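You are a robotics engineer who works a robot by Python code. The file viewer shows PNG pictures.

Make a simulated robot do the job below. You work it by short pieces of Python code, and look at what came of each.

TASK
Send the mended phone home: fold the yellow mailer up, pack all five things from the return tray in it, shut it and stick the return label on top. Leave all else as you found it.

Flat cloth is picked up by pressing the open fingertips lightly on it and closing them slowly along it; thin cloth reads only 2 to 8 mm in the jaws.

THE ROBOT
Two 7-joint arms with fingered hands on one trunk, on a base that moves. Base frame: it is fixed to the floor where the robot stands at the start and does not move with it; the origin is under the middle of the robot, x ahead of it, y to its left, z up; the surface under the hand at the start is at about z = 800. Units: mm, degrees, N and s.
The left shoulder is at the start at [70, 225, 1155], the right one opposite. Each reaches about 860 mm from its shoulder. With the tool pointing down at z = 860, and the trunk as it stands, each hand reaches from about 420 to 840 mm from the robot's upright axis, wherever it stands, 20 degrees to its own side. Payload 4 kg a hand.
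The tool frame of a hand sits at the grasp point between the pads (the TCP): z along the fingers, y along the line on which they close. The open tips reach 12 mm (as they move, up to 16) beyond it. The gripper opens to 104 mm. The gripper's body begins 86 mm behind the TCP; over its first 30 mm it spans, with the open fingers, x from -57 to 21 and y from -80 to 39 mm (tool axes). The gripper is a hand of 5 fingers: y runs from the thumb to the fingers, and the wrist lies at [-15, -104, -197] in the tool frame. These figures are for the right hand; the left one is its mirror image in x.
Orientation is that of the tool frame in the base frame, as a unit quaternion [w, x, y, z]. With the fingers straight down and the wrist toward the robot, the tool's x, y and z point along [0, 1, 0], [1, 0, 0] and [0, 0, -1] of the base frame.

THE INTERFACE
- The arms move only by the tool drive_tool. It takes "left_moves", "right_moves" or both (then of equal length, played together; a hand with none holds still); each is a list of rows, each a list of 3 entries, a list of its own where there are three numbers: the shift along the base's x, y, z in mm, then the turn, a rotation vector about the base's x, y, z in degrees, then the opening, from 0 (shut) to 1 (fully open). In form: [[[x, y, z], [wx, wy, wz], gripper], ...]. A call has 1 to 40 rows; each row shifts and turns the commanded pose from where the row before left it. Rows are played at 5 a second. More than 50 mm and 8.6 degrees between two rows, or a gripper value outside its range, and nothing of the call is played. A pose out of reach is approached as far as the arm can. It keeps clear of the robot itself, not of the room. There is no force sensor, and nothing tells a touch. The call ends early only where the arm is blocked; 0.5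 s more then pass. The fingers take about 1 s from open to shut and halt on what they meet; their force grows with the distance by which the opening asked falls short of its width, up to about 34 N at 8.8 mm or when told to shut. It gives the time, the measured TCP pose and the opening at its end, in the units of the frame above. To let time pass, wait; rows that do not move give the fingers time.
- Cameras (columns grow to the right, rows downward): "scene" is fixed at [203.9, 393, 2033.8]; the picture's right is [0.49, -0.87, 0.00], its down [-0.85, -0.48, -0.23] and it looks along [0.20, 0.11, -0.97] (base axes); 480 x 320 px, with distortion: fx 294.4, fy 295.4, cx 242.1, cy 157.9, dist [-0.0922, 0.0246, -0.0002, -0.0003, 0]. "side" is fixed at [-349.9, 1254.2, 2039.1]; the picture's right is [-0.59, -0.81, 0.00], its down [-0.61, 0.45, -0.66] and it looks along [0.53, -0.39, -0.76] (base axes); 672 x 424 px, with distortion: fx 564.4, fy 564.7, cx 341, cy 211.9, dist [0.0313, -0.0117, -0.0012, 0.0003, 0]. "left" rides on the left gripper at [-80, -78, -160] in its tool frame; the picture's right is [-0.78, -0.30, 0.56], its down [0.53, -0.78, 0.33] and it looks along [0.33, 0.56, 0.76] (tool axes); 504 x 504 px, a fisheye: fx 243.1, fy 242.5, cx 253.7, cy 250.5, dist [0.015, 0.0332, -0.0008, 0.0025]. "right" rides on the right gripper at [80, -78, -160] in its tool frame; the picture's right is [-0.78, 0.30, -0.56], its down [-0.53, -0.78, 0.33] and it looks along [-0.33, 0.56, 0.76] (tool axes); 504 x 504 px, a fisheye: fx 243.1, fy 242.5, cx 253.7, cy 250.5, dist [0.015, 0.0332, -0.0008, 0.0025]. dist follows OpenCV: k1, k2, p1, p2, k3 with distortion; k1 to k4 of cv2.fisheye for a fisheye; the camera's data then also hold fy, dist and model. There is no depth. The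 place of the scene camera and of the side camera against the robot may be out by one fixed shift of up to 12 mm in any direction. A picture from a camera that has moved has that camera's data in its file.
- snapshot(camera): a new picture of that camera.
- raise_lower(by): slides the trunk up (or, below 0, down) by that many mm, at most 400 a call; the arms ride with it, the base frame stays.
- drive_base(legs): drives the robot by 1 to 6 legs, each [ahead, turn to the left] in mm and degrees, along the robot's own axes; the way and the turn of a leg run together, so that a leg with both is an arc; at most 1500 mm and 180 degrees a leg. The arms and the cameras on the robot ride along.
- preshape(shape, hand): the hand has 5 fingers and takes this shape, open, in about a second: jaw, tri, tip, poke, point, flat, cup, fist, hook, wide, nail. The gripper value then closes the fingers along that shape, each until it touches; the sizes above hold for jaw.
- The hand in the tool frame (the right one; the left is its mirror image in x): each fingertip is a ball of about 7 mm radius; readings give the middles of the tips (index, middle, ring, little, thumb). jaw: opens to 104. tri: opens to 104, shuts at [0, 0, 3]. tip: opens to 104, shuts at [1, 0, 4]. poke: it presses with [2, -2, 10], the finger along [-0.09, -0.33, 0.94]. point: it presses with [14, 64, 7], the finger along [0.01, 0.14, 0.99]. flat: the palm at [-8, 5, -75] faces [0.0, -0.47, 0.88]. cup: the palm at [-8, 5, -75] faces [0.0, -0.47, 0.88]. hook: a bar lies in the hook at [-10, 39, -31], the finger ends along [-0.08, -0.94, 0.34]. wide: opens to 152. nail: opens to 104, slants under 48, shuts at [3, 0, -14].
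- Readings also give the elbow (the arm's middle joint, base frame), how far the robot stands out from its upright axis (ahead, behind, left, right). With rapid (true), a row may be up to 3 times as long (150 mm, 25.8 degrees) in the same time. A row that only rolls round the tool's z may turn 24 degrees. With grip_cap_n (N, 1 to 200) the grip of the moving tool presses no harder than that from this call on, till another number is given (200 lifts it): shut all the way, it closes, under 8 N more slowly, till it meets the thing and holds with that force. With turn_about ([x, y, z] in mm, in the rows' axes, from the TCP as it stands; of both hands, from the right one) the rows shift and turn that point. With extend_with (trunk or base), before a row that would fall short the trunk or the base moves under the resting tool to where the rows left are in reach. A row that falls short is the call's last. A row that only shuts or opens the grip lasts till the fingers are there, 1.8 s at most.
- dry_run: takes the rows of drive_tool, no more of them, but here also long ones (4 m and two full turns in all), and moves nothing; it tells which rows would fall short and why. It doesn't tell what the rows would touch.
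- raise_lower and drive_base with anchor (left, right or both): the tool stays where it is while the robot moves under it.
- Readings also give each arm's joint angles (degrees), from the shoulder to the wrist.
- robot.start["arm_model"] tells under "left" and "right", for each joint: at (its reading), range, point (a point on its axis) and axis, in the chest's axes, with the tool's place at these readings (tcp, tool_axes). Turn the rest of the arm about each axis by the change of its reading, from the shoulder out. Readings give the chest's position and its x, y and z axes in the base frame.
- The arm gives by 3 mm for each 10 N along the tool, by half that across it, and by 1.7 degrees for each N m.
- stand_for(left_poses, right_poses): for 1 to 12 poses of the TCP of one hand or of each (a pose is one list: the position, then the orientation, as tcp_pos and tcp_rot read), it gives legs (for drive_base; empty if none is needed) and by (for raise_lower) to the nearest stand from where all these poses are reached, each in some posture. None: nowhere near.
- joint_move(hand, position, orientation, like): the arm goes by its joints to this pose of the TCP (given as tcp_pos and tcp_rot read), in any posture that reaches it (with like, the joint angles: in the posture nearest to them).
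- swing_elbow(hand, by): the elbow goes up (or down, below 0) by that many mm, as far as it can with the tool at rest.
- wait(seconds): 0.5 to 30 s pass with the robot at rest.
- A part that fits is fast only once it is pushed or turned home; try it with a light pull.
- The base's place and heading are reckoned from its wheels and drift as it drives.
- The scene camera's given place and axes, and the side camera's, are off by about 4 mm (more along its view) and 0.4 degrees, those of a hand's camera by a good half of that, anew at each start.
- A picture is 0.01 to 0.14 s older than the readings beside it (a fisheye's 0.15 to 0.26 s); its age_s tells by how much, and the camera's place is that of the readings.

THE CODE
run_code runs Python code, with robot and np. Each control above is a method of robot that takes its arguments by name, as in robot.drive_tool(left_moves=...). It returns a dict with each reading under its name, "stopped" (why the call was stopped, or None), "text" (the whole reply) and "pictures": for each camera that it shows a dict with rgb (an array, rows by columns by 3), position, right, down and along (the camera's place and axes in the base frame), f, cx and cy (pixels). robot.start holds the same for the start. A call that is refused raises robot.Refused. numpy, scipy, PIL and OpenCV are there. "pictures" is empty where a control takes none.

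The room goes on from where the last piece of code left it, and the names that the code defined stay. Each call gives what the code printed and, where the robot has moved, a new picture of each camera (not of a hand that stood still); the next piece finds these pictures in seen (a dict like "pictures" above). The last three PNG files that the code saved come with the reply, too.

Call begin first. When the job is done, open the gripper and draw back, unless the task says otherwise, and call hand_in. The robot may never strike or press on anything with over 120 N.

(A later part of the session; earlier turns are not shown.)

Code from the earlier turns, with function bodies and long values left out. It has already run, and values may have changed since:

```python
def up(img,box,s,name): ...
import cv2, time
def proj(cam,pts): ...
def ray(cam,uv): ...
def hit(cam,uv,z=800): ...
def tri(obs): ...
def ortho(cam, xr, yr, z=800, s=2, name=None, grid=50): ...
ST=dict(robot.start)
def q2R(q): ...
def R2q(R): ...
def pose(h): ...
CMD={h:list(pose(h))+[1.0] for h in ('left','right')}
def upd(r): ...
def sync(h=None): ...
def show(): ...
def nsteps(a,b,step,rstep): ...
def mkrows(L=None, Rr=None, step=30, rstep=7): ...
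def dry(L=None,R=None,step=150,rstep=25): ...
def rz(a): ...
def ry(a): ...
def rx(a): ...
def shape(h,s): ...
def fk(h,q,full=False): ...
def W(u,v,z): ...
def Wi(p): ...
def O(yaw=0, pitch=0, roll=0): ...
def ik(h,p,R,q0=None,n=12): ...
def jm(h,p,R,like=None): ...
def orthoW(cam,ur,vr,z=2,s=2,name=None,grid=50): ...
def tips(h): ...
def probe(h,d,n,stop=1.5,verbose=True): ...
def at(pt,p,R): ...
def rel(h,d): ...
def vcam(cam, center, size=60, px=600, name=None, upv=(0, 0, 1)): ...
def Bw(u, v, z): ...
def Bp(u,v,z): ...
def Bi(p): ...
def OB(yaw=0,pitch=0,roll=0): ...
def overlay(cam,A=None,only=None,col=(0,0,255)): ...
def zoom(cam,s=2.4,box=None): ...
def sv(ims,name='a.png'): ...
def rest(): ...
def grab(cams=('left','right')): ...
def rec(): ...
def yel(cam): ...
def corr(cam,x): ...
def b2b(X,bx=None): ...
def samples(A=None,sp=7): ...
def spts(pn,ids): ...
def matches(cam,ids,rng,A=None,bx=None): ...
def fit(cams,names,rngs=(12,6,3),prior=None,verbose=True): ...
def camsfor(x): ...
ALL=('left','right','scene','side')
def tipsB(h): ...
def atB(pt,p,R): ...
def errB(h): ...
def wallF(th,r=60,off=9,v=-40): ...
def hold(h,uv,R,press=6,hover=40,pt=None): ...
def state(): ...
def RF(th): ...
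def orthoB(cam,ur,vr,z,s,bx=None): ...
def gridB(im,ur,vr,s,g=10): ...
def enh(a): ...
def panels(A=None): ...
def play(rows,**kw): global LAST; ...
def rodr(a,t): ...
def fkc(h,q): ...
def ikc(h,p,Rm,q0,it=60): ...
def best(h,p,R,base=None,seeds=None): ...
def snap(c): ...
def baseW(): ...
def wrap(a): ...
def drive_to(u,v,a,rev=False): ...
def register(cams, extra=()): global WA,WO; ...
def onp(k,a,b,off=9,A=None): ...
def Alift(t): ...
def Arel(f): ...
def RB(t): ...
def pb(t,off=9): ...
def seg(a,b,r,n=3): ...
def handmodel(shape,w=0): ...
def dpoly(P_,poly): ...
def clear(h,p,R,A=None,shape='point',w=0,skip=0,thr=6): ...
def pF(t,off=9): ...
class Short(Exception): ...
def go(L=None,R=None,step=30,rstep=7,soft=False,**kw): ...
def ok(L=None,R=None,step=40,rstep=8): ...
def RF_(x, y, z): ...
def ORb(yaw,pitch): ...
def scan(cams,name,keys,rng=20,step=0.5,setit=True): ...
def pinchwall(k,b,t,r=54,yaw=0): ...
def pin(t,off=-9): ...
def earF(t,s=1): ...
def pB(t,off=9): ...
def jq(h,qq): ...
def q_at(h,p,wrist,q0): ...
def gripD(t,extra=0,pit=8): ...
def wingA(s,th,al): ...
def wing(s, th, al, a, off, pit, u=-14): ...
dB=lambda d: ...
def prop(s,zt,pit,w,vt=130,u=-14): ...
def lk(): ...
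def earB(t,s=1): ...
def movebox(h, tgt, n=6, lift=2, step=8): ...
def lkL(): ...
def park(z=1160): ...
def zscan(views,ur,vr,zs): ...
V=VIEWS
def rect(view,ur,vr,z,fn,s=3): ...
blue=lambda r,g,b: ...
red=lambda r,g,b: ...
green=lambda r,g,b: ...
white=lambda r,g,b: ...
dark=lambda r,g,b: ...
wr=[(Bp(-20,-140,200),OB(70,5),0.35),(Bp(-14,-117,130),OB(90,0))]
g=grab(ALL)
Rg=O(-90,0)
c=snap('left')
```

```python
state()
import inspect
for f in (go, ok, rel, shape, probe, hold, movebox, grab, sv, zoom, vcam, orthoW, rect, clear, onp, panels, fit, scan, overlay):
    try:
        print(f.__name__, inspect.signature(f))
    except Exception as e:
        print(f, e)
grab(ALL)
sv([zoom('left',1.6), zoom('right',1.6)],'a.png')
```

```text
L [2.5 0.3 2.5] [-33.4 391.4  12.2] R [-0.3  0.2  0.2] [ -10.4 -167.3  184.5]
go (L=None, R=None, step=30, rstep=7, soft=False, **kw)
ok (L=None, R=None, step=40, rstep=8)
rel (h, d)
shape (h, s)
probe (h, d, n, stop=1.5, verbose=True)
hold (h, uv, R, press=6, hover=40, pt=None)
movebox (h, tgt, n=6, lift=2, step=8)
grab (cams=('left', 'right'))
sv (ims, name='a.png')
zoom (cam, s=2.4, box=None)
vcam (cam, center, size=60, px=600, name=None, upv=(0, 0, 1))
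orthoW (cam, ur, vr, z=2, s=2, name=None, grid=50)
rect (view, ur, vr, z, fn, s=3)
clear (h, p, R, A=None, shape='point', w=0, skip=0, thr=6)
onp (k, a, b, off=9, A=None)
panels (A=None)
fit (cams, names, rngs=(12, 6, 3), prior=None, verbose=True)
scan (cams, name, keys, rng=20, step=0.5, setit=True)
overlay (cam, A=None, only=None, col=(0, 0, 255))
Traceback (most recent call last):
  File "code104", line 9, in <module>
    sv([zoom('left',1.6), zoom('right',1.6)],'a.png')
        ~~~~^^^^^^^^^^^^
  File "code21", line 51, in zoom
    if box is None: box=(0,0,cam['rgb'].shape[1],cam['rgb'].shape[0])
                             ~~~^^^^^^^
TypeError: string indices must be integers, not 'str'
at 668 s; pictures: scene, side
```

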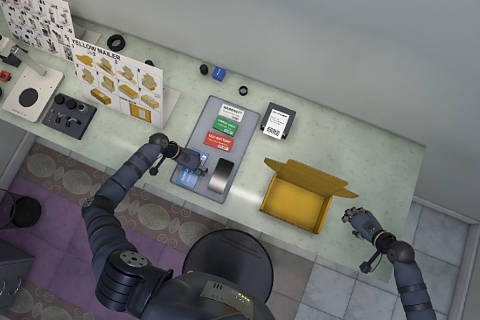

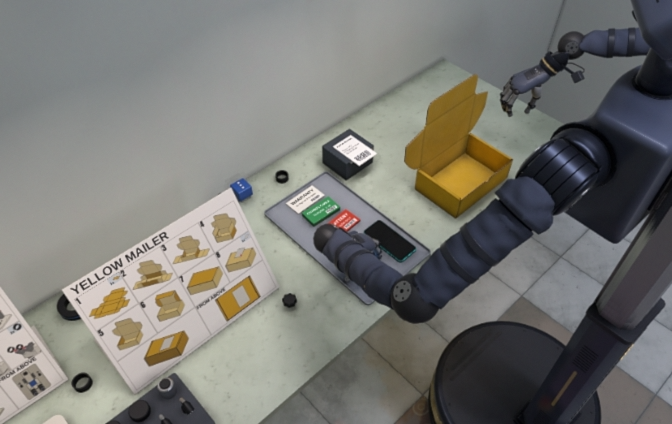

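```python
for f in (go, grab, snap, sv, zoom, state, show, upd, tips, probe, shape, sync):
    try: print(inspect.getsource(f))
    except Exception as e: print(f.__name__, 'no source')
V=grab(ALL)
print(type(V), V.keys() if hasattr(V,'keys') else len(V))
```

```text
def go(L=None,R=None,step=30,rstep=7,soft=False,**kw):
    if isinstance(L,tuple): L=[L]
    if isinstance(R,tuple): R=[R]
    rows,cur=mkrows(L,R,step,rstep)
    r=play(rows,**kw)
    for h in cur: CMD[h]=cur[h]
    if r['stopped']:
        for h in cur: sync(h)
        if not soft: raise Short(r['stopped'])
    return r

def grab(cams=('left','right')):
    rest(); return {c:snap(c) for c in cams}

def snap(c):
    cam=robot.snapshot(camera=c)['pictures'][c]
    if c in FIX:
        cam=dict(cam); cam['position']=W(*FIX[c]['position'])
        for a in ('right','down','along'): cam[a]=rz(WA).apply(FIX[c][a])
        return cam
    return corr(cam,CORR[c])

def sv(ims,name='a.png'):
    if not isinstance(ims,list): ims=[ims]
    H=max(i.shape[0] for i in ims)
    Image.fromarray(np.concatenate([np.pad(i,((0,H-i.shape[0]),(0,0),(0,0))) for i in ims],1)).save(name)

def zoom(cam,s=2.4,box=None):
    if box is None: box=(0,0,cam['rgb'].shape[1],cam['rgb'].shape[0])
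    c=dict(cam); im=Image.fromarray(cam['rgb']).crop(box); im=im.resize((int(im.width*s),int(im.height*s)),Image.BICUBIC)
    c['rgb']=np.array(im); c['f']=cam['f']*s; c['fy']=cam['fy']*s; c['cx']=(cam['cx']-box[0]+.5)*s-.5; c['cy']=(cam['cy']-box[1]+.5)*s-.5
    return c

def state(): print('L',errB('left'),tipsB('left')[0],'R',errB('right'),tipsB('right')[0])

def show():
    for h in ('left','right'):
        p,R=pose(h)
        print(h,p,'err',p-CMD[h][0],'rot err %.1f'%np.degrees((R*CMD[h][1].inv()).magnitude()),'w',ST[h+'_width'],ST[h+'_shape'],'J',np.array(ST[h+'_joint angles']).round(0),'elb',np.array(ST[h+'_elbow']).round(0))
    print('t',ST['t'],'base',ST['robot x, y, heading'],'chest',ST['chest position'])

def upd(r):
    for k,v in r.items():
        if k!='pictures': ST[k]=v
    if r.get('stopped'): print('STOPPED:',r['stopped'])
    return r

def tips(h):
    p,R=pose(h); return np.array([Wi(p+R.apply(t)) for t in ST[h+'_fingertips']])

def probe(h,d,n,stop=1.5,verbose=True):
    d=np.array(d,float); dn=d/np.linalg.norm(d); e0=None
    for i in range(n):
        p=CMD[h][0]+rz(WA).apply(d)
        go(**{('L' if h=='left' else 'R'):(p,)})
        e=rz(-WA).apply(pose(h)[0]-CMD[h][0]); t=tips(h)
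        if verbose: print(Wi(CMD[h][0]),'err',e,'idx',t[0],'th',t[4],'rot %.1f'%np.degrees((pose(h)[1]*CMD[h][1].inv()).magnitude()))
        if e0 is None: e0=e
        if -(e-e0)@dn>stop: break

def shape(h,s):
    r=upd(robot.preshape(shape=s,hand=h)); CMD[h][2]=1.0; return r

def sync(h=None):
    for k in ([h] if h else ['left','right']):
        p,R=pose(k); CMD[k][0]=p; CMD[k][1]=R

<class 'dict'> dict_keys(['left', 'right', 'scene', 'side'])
at 669 s; pictures: scene, side
```

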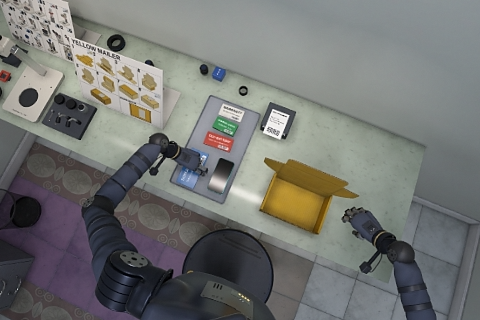

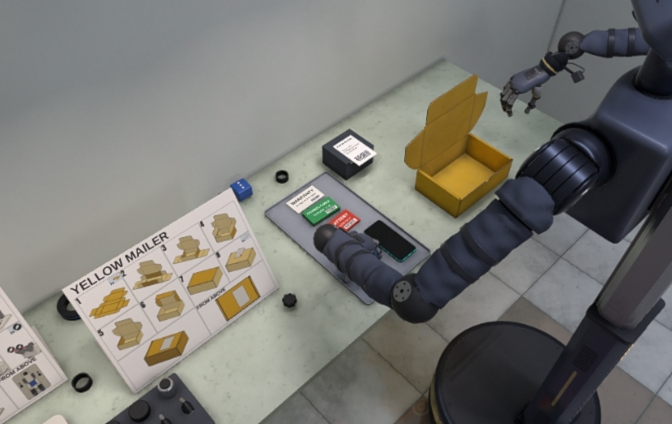

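```python
sv([zoom(V['left'],1.6)['rgb'], zoom(V['right'],1.6)['rgb']],'a.png')
show(); print(tips('left'))
```

```text
left [330.1 681.7 816.8] err [2.5 0.5 2.3] rot err 0.3 w 91.4 tri J [ 14.  47. -31.  74.  91. -68. -94.] elb [  44.  791. 1130.]
right [407.   50.5 989. ] err [-0.3  0.2  0.1] rot err 0.1 w 36.4 jaw J [ 26.  75. -47. 110.  92. -44. -37.] elb [ 117. -211. 1272.]
t 668.7 base [-54.6, 315.7, 5.3] chest [-57.2, 317.5, 1351.7]
[[-51.6 523.8  12.2]
 [-35.3 524.1  11.9]
 [-19.9 584.7  72.5]
 [ -8.7 584.9  79.7]
 [-44.8 631.3  13.8]]
at 669 s; pictures: a.png
```

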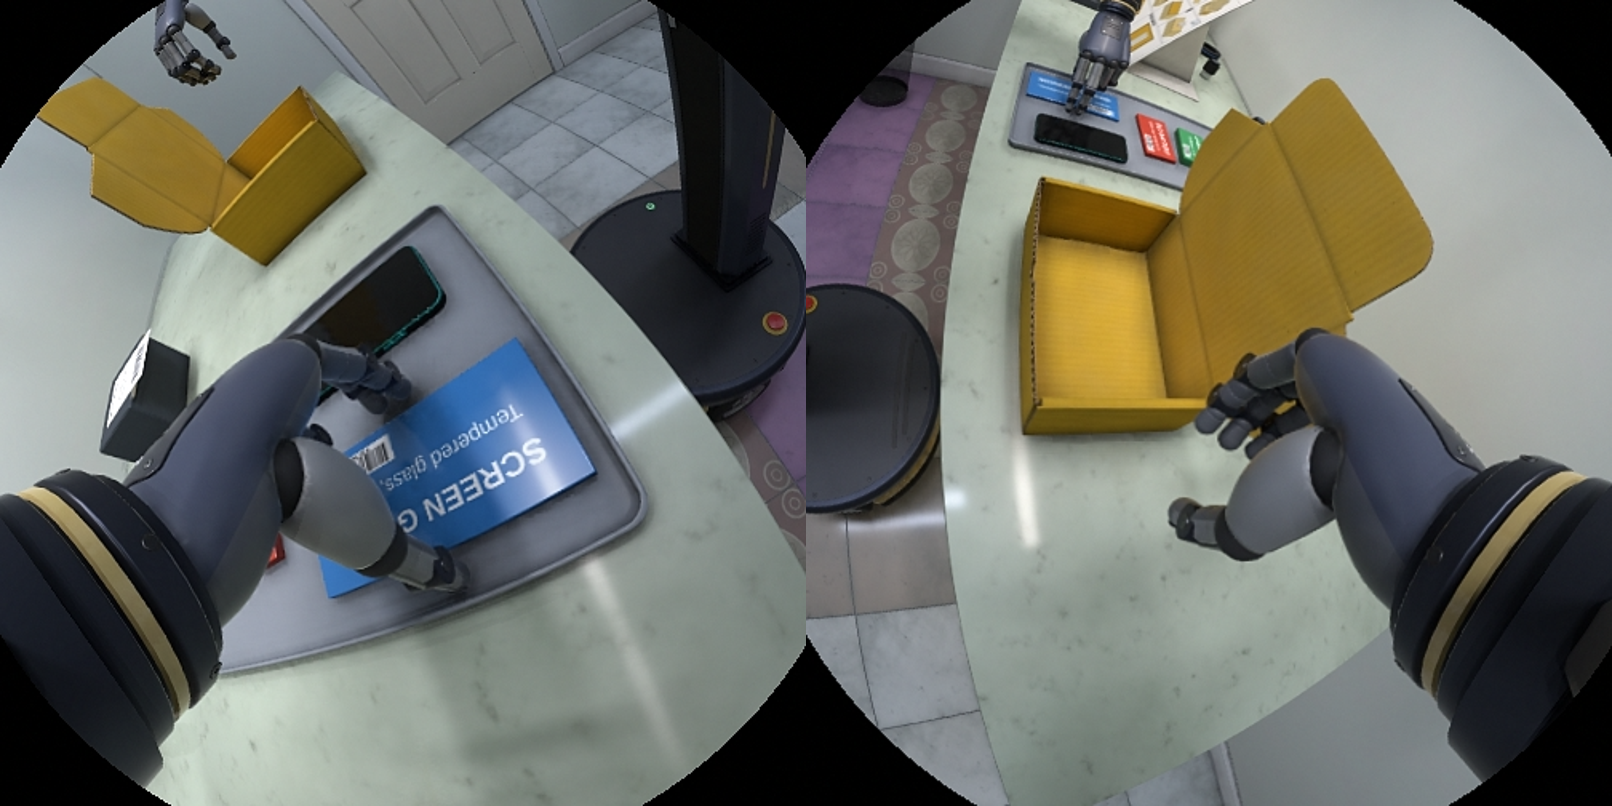

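```python
go(L=(None,None,0.0),grip_cap_n=12)
print(ST['left_width'],tips('left')[[0,1,4]])
c0=snap('left')
for i in range(3):
    go(L=(CMD['left'][0]+np.array([0,0,6]),),step=6)
    print(ST['left_width'],tips('left')[[0,1,4]].round(1).tolist())
V=grab(ALL)
sv([zoom(c0,1.6)['rgb'], zoom(V['left'],1.6)['rgb']],'a.png')
```

```text
78.4 [[-54.2 530.6  12.1]
 [-36.6 530.7  13.3]
 [-46.9 624.5  13.4]]
72.6 [[-55.3, 535.2, 16.4], [-37.5, 535.0, 16.1], [-46.7, 617.8, 17.3]]
62.1 [[-54.5, 539.5, 21.9], [-37.5, 536.6, 21.9], [-45.9, 613.0, 24.1]]
61.4 [[-53.8, 540.4, 29.7], [-37.9, 537.0, 29.8], [-45.1, 613.9, 31.9]]
at 673 s; pictures: scene, left, side, a.png
```

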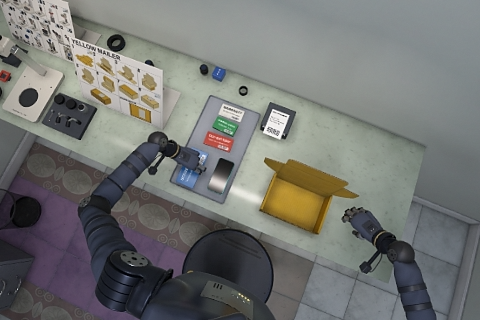

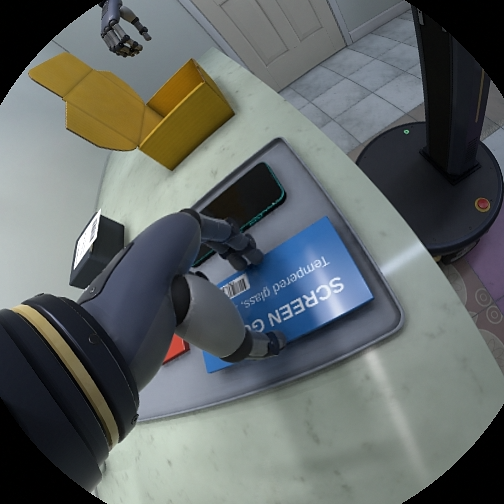

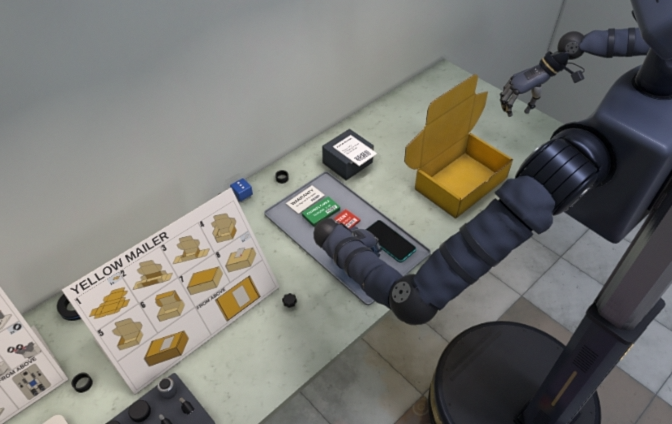

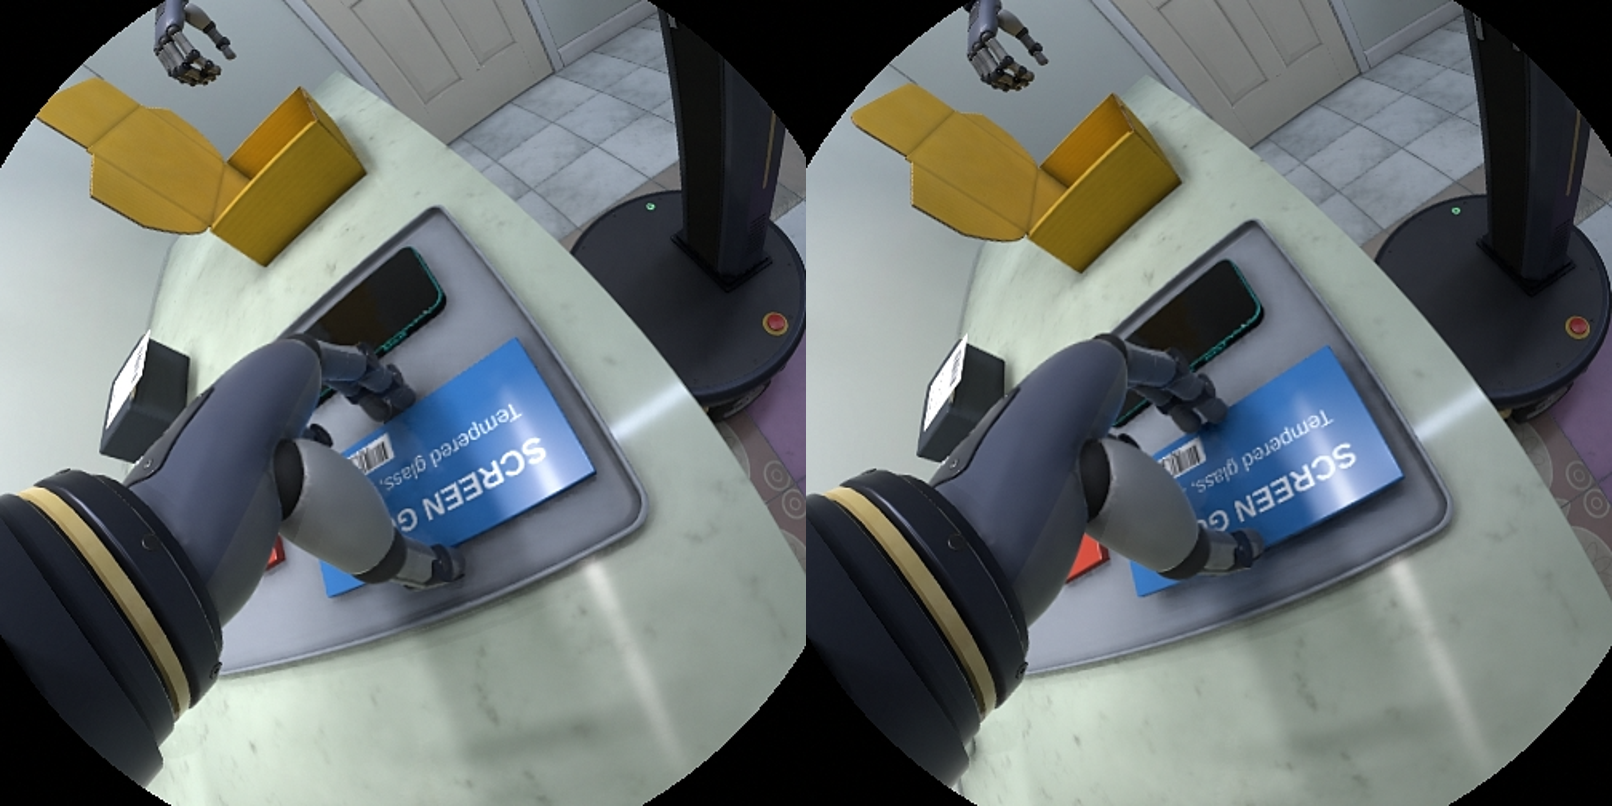

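```python
go(L=(W(-47,577,34),None,0.5),grip_cap_n=12)
print(tips('left')[[0,1,4]], ST['left_fingertips'])
go(L=(W(-47,577,25),))
probe('left',(0,0,-1.5),7,stop=2.0)
print(tips('left')[[0,1,4]], ST['left_fingertips'])
go(L=(W(-47,577,30),))
```

```text
[[-53.7 540.1  29.9]
 [-37.8 536.7  30. ]
 [-45.  613.6  32.1]] [[-8.6, 36.2, 4.2], [7.3, 39.6, 4.1], [25.0, -3.8, -64.9], [37.5, -4.4, -69.5], [0.1, -37.3, 2.4]]
[-47.  577.   23.5] err [ 1.6 -0.2 -0.2] idx [-54.  540.6  18.9] th [-45.3 614.1  21.1] rot 0.4
[-47. 577.  22.] err [ 1.  -0.4  0. ] idx [-54.6 540.4  17.6] th [-46.  613.9  19.8] rot 0.4
[-47.  577.   20.5] err [ 2.5  0.1 -0.2] idx [-53.  540.9  15.9] th [-44.4 614.4  18.1] rot 0.4
[-47. 577.  19.] err [2.6 0.2 0.9] idx [-52.9 541.   15.5] th [-44.3 614.5  17.6] rot 0.3
[-47.  577.   17.5] err [ 2.7 -0.2  4. ] idx [-52.8 540.6  17.2] th [-44.3 614.1  19.2] rot 0.3
[[-52.8 540.6  17.2]
 [-36.9 537.2  17.4]
 [-44.3 614.1  19.2]] [[-8.6, 36.2, 4.2], [7.3, 39.6, 4.1], [25.0, -3.8, -64.9], [37.5, -4.4, -69.5], [0.1, -37.3, 2.4]]
at 677 s; pictures: scene, side
```

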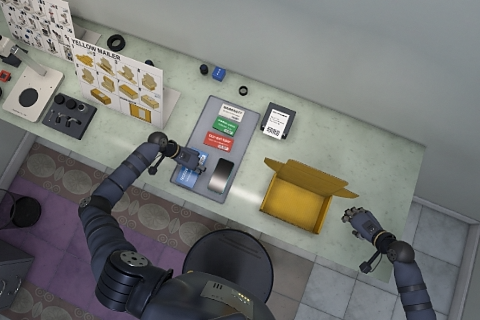

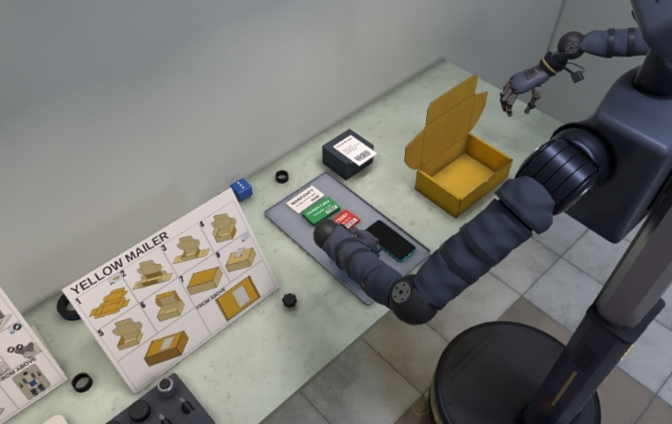

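```python
go(L=(W(-47,577,32),O(-90,1.2),0.86),grip_cap_n=12)
go(L=(W(-47,577,18),))
print(ST['left_width'],tips('left')[[0,1,4]].round(1).tolist())
probe('left',(0,0,-1.5),5,stop=4.0)
print(ST['left_width'],tips('left')[[0,1,4]].round(1).tolist(), ST['left_fingertips'])
go(L=(None,None,0.0),grip_cap_n=15)
print(ST['left_width'],tips('left')[[0,1,4]].round(1).tolist(), ST['left_fingertips'])
for i in range(6):
    go(L=(CMD['left'][0]+np.array([0,0,2.5]),),step=6)
    print(Wi(CMD['left'][0])[2].round(1),ST['left_width'],tips('left')[[0,1,4]].round(1).tolist())
    if ST['left_width']<74: break
V=grab(('left','right'))
sv([zoom(V['left'],3,(150,170,430,400))['rgb'], zoom(V['right'],6,(110,20,250,120))['rgb']],'a.png')
```

```text
89.8 [[-53.8, 524.5, 14.1], [-35.8, 524.8, 13.9], [-45.0, 629.6, 13.9]]
[-47.  577.   16.5] err [ 1.5 -0.5 -0.2] idx [-54.3 524.1  12.7] th [-45.6 629.2  12.5] rot 0.4
[-47. 577.  15.] err [ 3.  -1.7  1. ] idx [-52.9 522.9  12.4] th [-44.1 628.   12.2] rot 0.4
[-47.  577.   13.5] err [ 1.9 -0.8  1.3] idx [-54.  523.7  11.2] th [-45.2 628.8  11. ] rot 0.4
[-47. 577.  12.] err [ 2.  -0.7  2.8] idx [-53.8 523.8  11.5] th [-45.1 628.9  10.6] rot 0.3
[-47.  577.   10.5] err [ 2.  -0.9  4.1] idx [-53.9 523.6  11.3] th [-45.1 628.7  10.4] rot 0.4
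89.5 [[-53.9, 523.6, 11.3], [-35.9, 523.9, 11.2], [-45.1, 628.7, 10.4]] [[-9.0, 52.4, 4.3], [9.0, 52.1, 4.5], [25.1, -7.1, -56.4], [36.8, -8.3, -61.5], [0.0, -52.7, 3.1]]
80.0 [[-52.4, 531.2, 11.1], [-36.3, 524.5, 11.0], [-45.3, 626.7, 10.8]] [[-7.6, 44.5, 4.2], [8.5, 51.2, 4.5], [25.1, -7.1, -56.4], [36.8, -8.3, -61.5], [-0.3, -51.0, 3.0]]
13.0 75.0 [[-53.6, 533.8, 10.9], [-35.1, 532.9, 10.2], [-43.9, 623.1, 10.7]]
15.5 72.2 [[-53.8, 536.4, 13.0], [-36.9, 532.8, 13.1], [-45.5, 623.0, 12.0]]
at 683 s; pictures: scene, left, side, a.png
```

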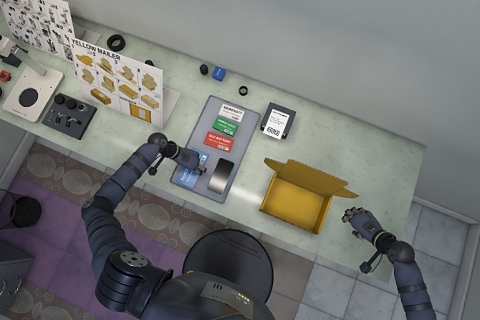

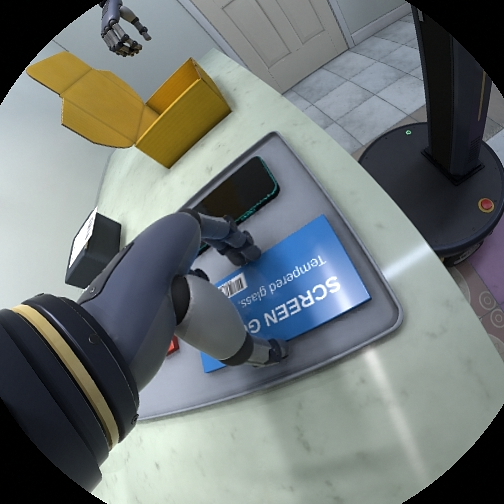

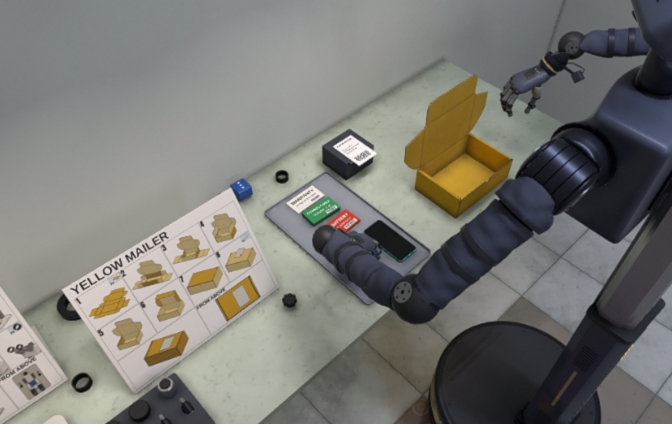

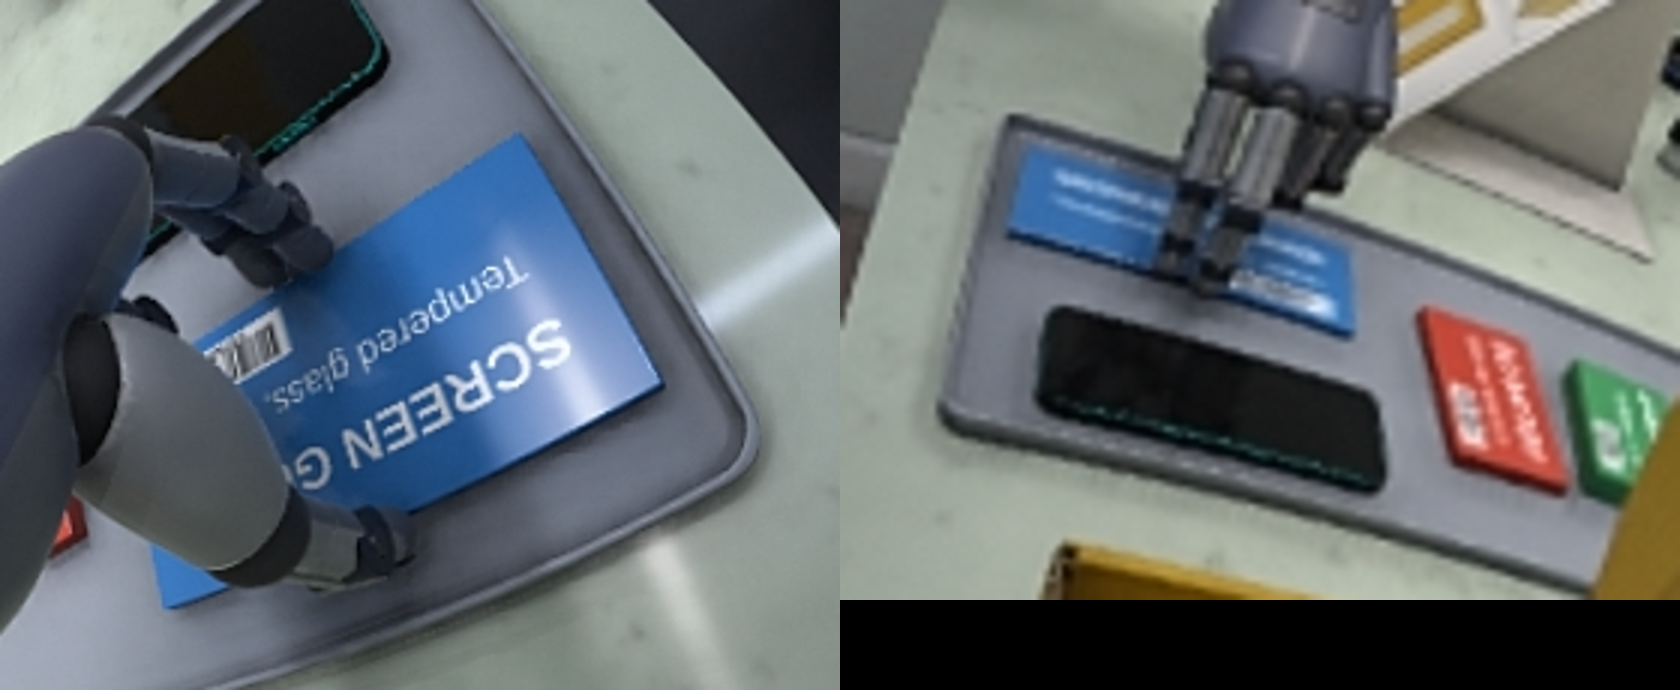

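```python
for i in range(6):
    go(L=(CMD['left'][0]+np.array([0,0,2.5]),),step=6)
    print(Wi(CMD['left'][0])[2].round(1),ST['left_width'],tips('left')[[0,1,4]].round(1).tolist())
    if ST['left_width']<66: break
V=grab(('left','right'))
sv([zoom(V['left'],3,(150,170,430,400))['rgb'], zoom(V['right'],6,(110,20,250,120))['rgb']],'a.png')
```

```text
18.0 65.9 [[-53.5, 539.6, 17.0], [-36.9, 534.0, 16.6], [-45.9, 614.7, 15.8]]
at 684 s; pictures: scene, left, side, a.png
```

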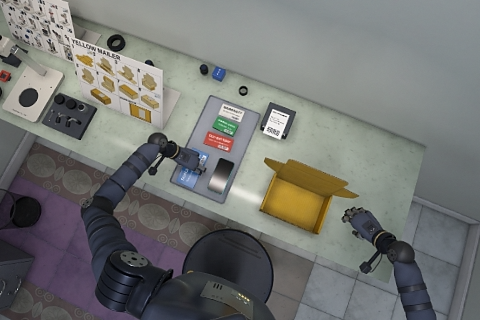

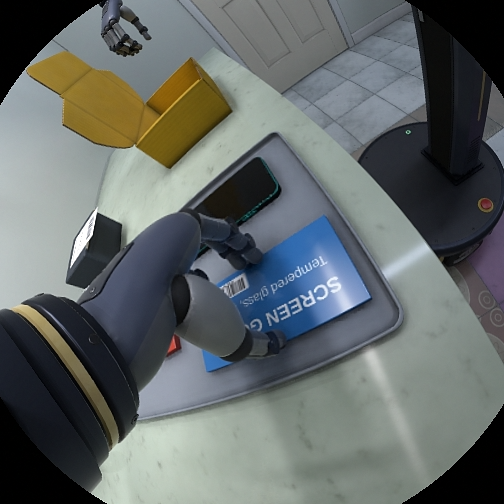

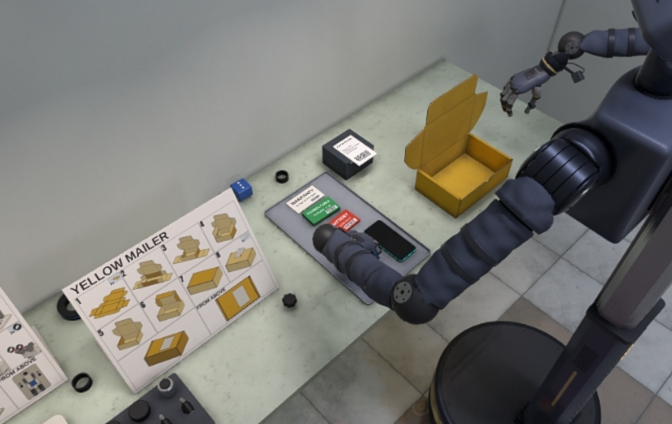

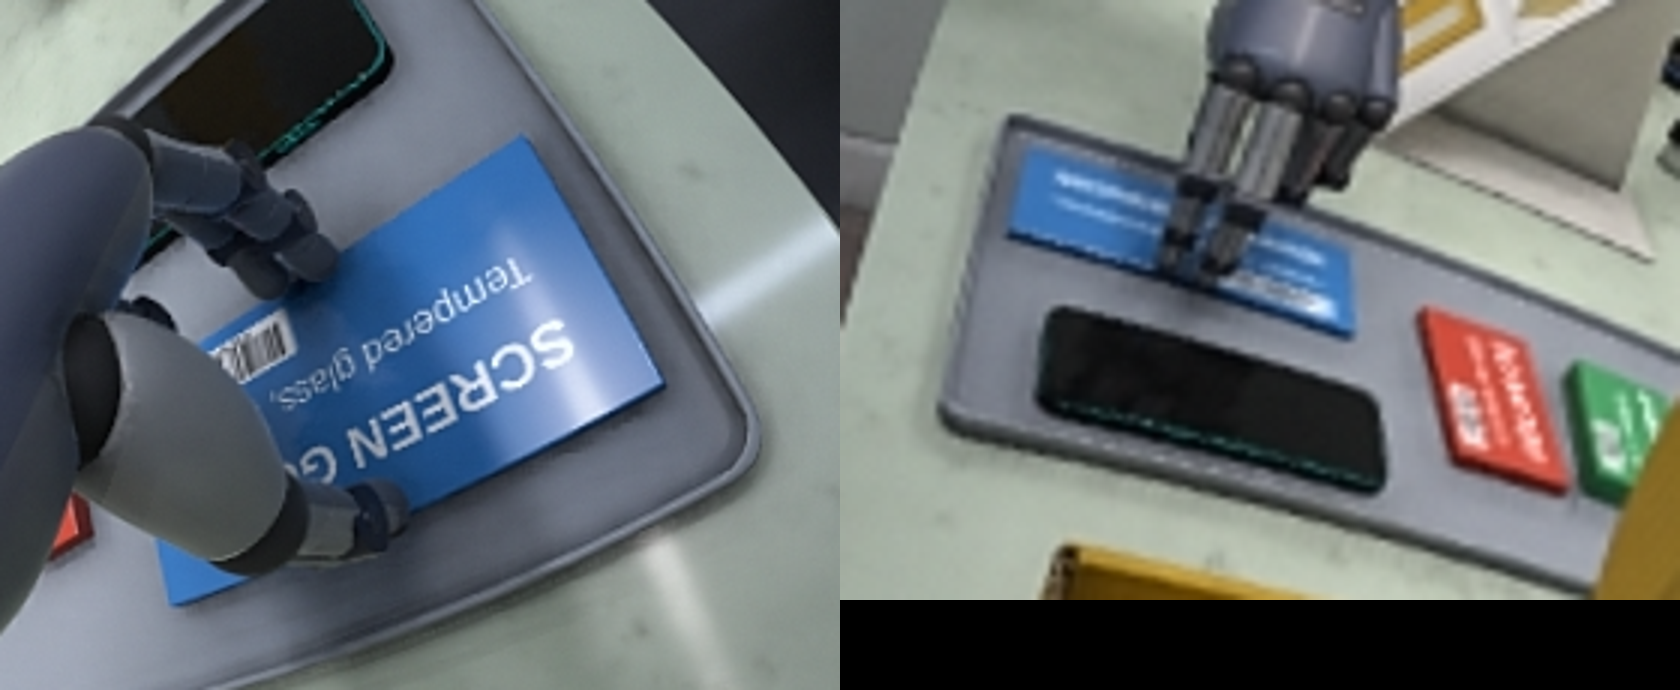

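```python
go(L=(W(-47,577,70),O(-90,0),0.7))
sync('left')
shape('left','nail')
for g in (1.0,0.85,0.75,0.65,0.58,0.52,0.46,0.4,0.3):
    go(L=(None,None,g),grip_cap_n=200)
    print(g,ST['left_width'],np.array(ST['left_fingertips'])[[0,1,4]].tolist())
V=grab(('left','right'))
sv([zoom(V['left'],3,(150,170,430,400))['rgb']],'a.png')
```

```text
1.0 97.7 [[0.3, 57.4, 1.9], [9.2, -4.0, -46.5], [-0.1, -58.5, 0.7]]
0.85 89.5 [[0.4, 51.8, 4.2], [9.2, -4.0, -46.5], [-0.2, -52.0, 3.1]]
0.75 76.7 [[-0.1, 44.6, 3.9], [9.2, -4.0, -46.5], [0.4, -44.8, 2.7]]
0.65 70.2 [[-0.9, 27.4, 1.1], [8.9, -3.7, -48.3], [-0.7, -27.8, 1.6]]
0.58 60.6 [[0.1, 36.4, -5.2], [9.7, -3.6, -47.5], [-0.4, -37.8, -4.9]]
0.52 38.3 [[-0.8, 24.5, -9.6], [8.5, -3.9, -50.2], [-1.1, -24.6, -9.9]]
0.46 48.2 [[-1.1, 30.9, -14.3], [8.3, -4.2, -47.1], [-1.7, -32.3, -13.8]]
0.4 40.9 [[-1.4, 27.5, -14.2], [8.3, -4.2, -47.1], [-1.0, -28.1, -15.0]]
0.3 30.8 [[-2.0, 21.3, -14.3], [8.3, -4.2, -47.1], [-2.1, -23.7, -15.1]]
at 696 s; pictures: scene, left, side, a.png
```

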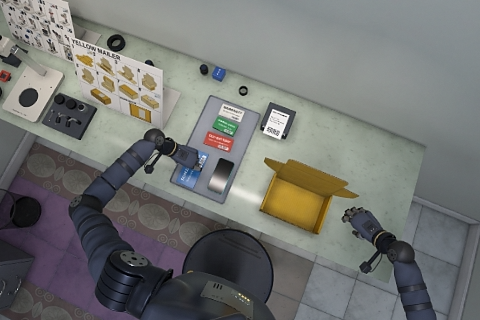

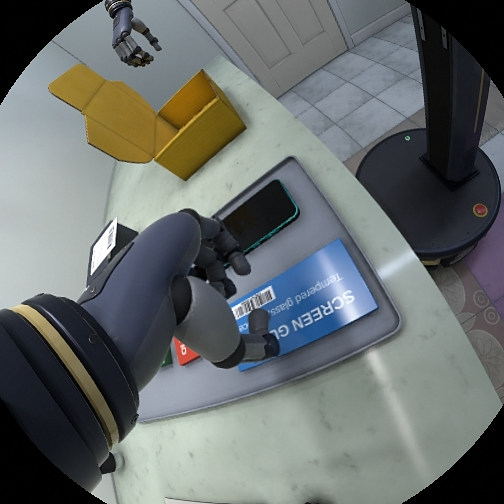

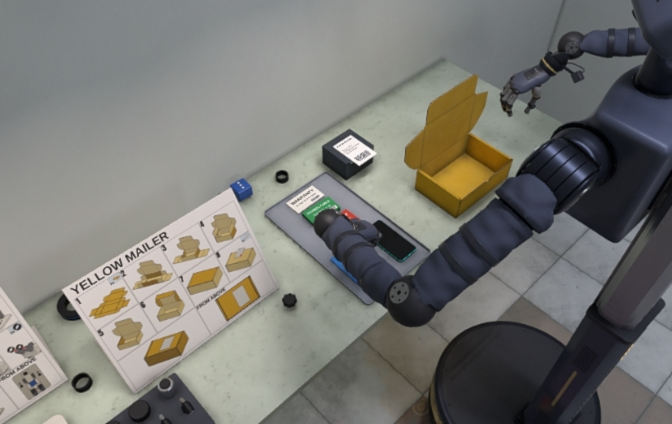

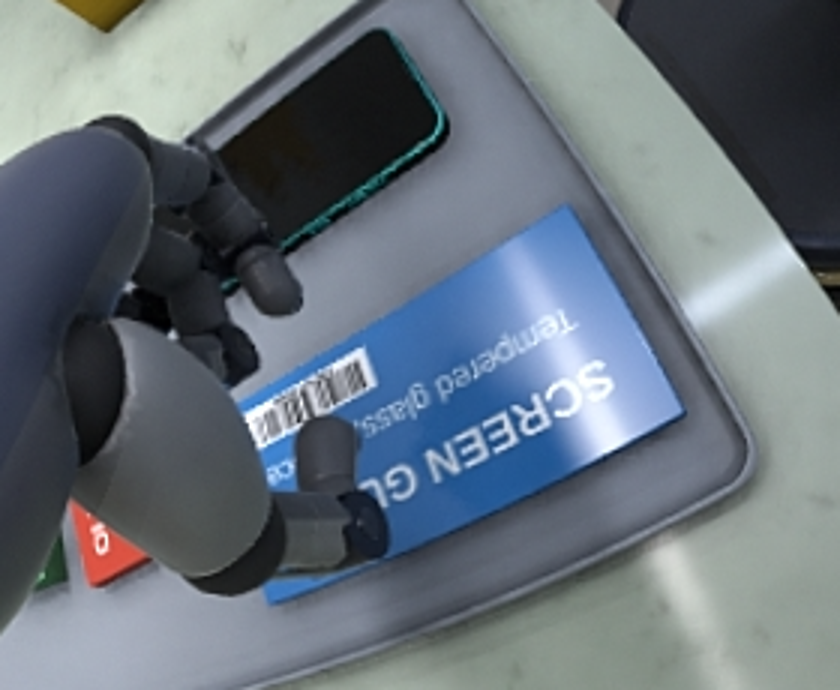

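```python
def T(h='left',i=(0,1,4)): return tips(h)[list(i)].round(1).tolist()
shape('left','tri')
go(L=(W(-47,577,32),O(-90,1.2),0.83),grip_cap_n=200)
go(L=(W(-47,577,18),))
go(L=(W(-47,577,14.5),))
print(ST['left_width'],T())
go(L=(None,None,0.0),grip_cap_n=4)
print(ST['left_width'],T())
upd(robot.wait(seconds=1))
print(ST['left_width'],T())
go(L=(W(-47,577,12.5),))
print(ST['left_width'],T())
go(L=(W(-47,577,20.5),),step=8)
print(ST['left_width'],T())
go(L=(W(-47,577,28.5),),step=8)
print(ST['left_width'],T())
V=grab(('left','right'))
sv([zoom(V['left'],3,(150,170,430,400))['rgb'], zoom(V['right'],6,(110,20,250,120))['rgb']],'a.png')
```

```text
89.0 [[-54.9, 524.7, 12.3], [-37.2, 524.8, 13.4], [-46.5, 627.8, 11.2]]
83.1 [[-55.1, 532.0, 12.6], [-37.6, 531.2, 12.7], [-47.1, 625.1, 11.4]]
78.1 [[-55.5, 533.1, 12.0], [-38.3, 531.5, 12.7], [-47.2, 624.2, 12.5]]
78.0 [[-55.2, 533.2, 11.9], [-38.0, 531.6, 12.6], [-47.0, 624.1, 12.0]]
75.4 [[-56.6, 532.1, 18.6], [-38.5, 532.0, 18.4], [-47.5, 617.8, 16.8]]
75.2 [[-55.3, 533.2, 25.3], [-36.8, 531.6, 25.2], [-45.8, 617.3, 23.2]]
at 703 s; pictures: scene, left, side, a.png
```

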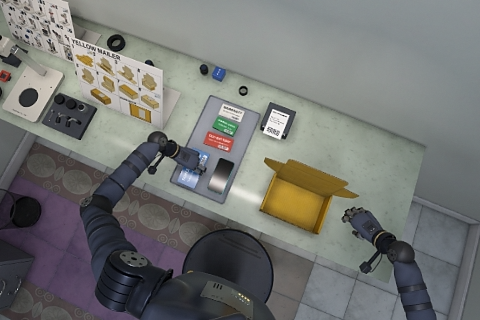

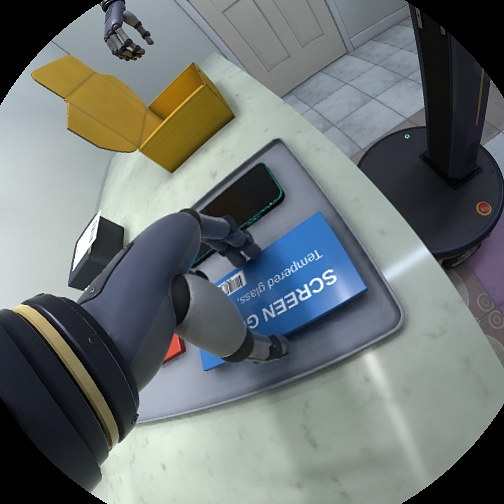

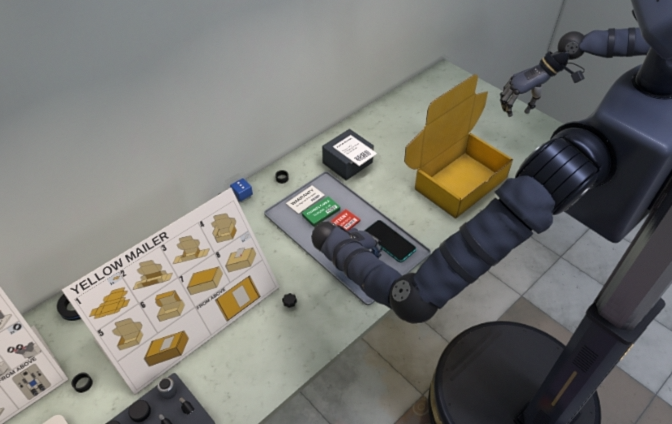

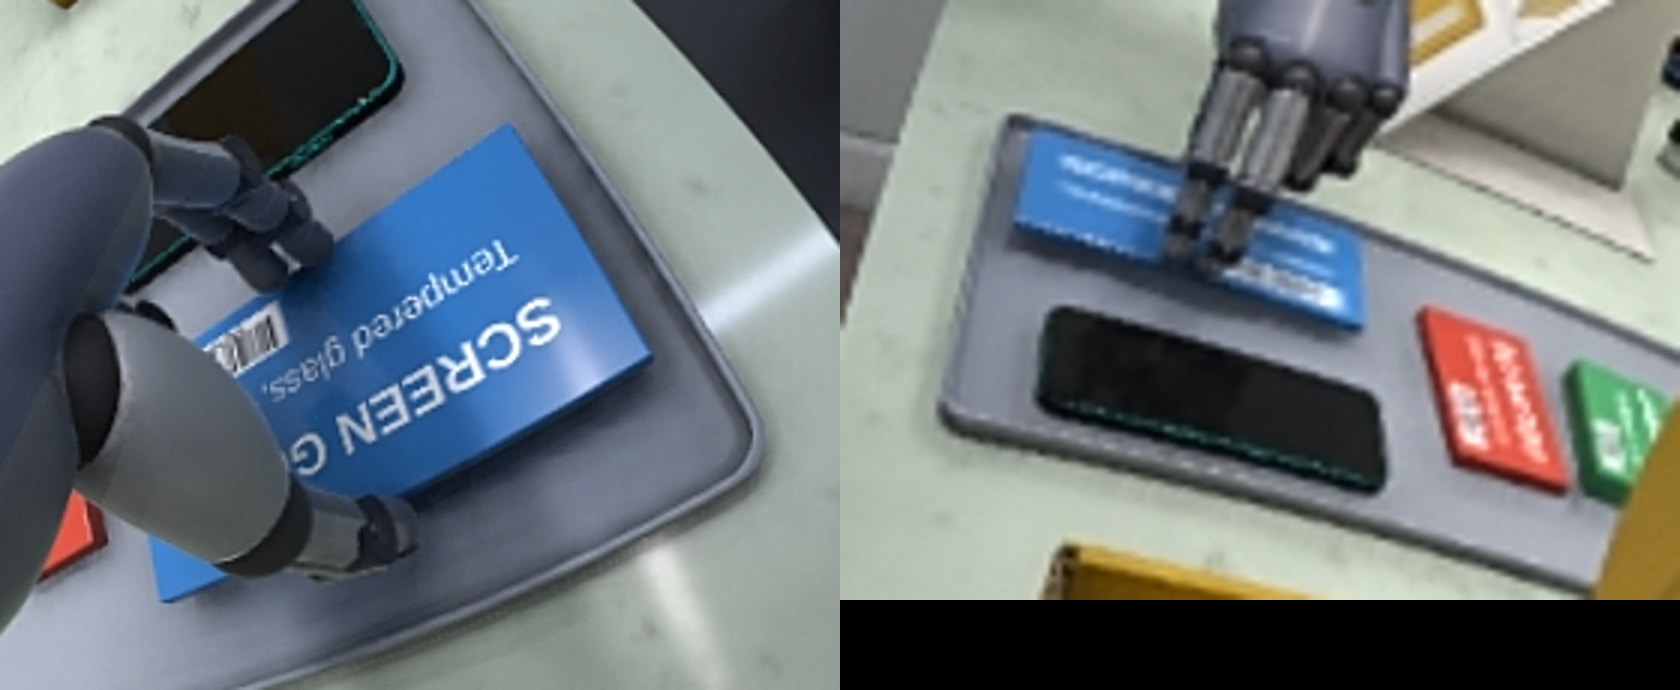

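```python
zl=zoom(V['left'],3,(150,170,430,400)); zr=zoom(V['right'],6,(110,20,250,120))
# corners: near-front(u-,v-), far-front(u-,v+), back far
for nm,pl,pr in (('u-v-',(506,124),(1015-840,222)),('u-v+',(652,355),(1035-840,131)),('u+v+',(163,598),(1364-840,240))):
    try:
        r=tri([(zl,pl),(zr,pr)])
    except Exception as e:
        r=tri(zl,pl,zr,pr)
    print(nm,r)
upd(robot.wait(seconds=2)); print(ST['left_width'],T())
```

```text
u-v- (array([259.4, 626.4, 814.6]), [1.3649137402360108, 1.3649137402360734])
u-v+ (array([249.5, 704.5, 818.5]), [2.1012371666623637, 2.1012371666624747])
u+v+ (array([409.1, 722.6, 815.3]), [3.071753621380343, 3.071753621380372])
70.5 [[-53.2, 535.1, 25.6], [-36.8, 531.9, 24.9], [-46.8, 618.2, 24.4]]
at 705 s; pictures: scene, left, side
```

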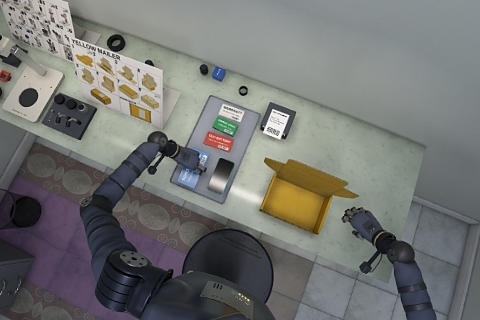

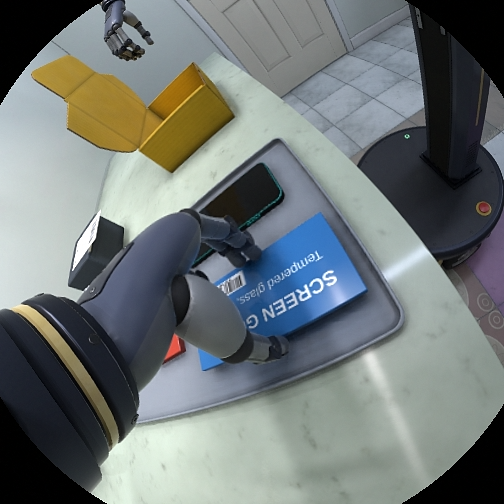

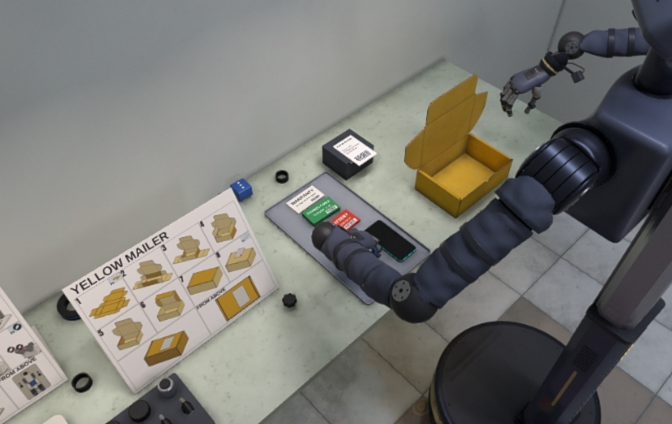

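```python
go(L=(W(-47,577,22),),step=4)
print(ST['left_width'],T())
go(L=(None,None,0.84))
go(L=(W(-47,576,20),O(-90,0.2),0.84))
print(ST['left_width'],T())
V=grab(('left','right'))
sv([zoom(V['left'],3,(150,170,430,400))['rgb'], zoom(V['right'],6,(110,20,250,120))['rgb']],'a.png')
zl=zoom(V['left'],3,(150,170,430,400))
```

```text
70.5 [[-52.8, 536.7, 18.7], [-36.4, 533.5, 18.0], [-46.4, 619.8, 17.5]]
88.1 [[-53.7, 524.7, 14.8], [-35.1, 523.7, 15.0], [-43.9, 627.2, 14.3]]
at 708 s; pictures: scene, left, side, a.png
```

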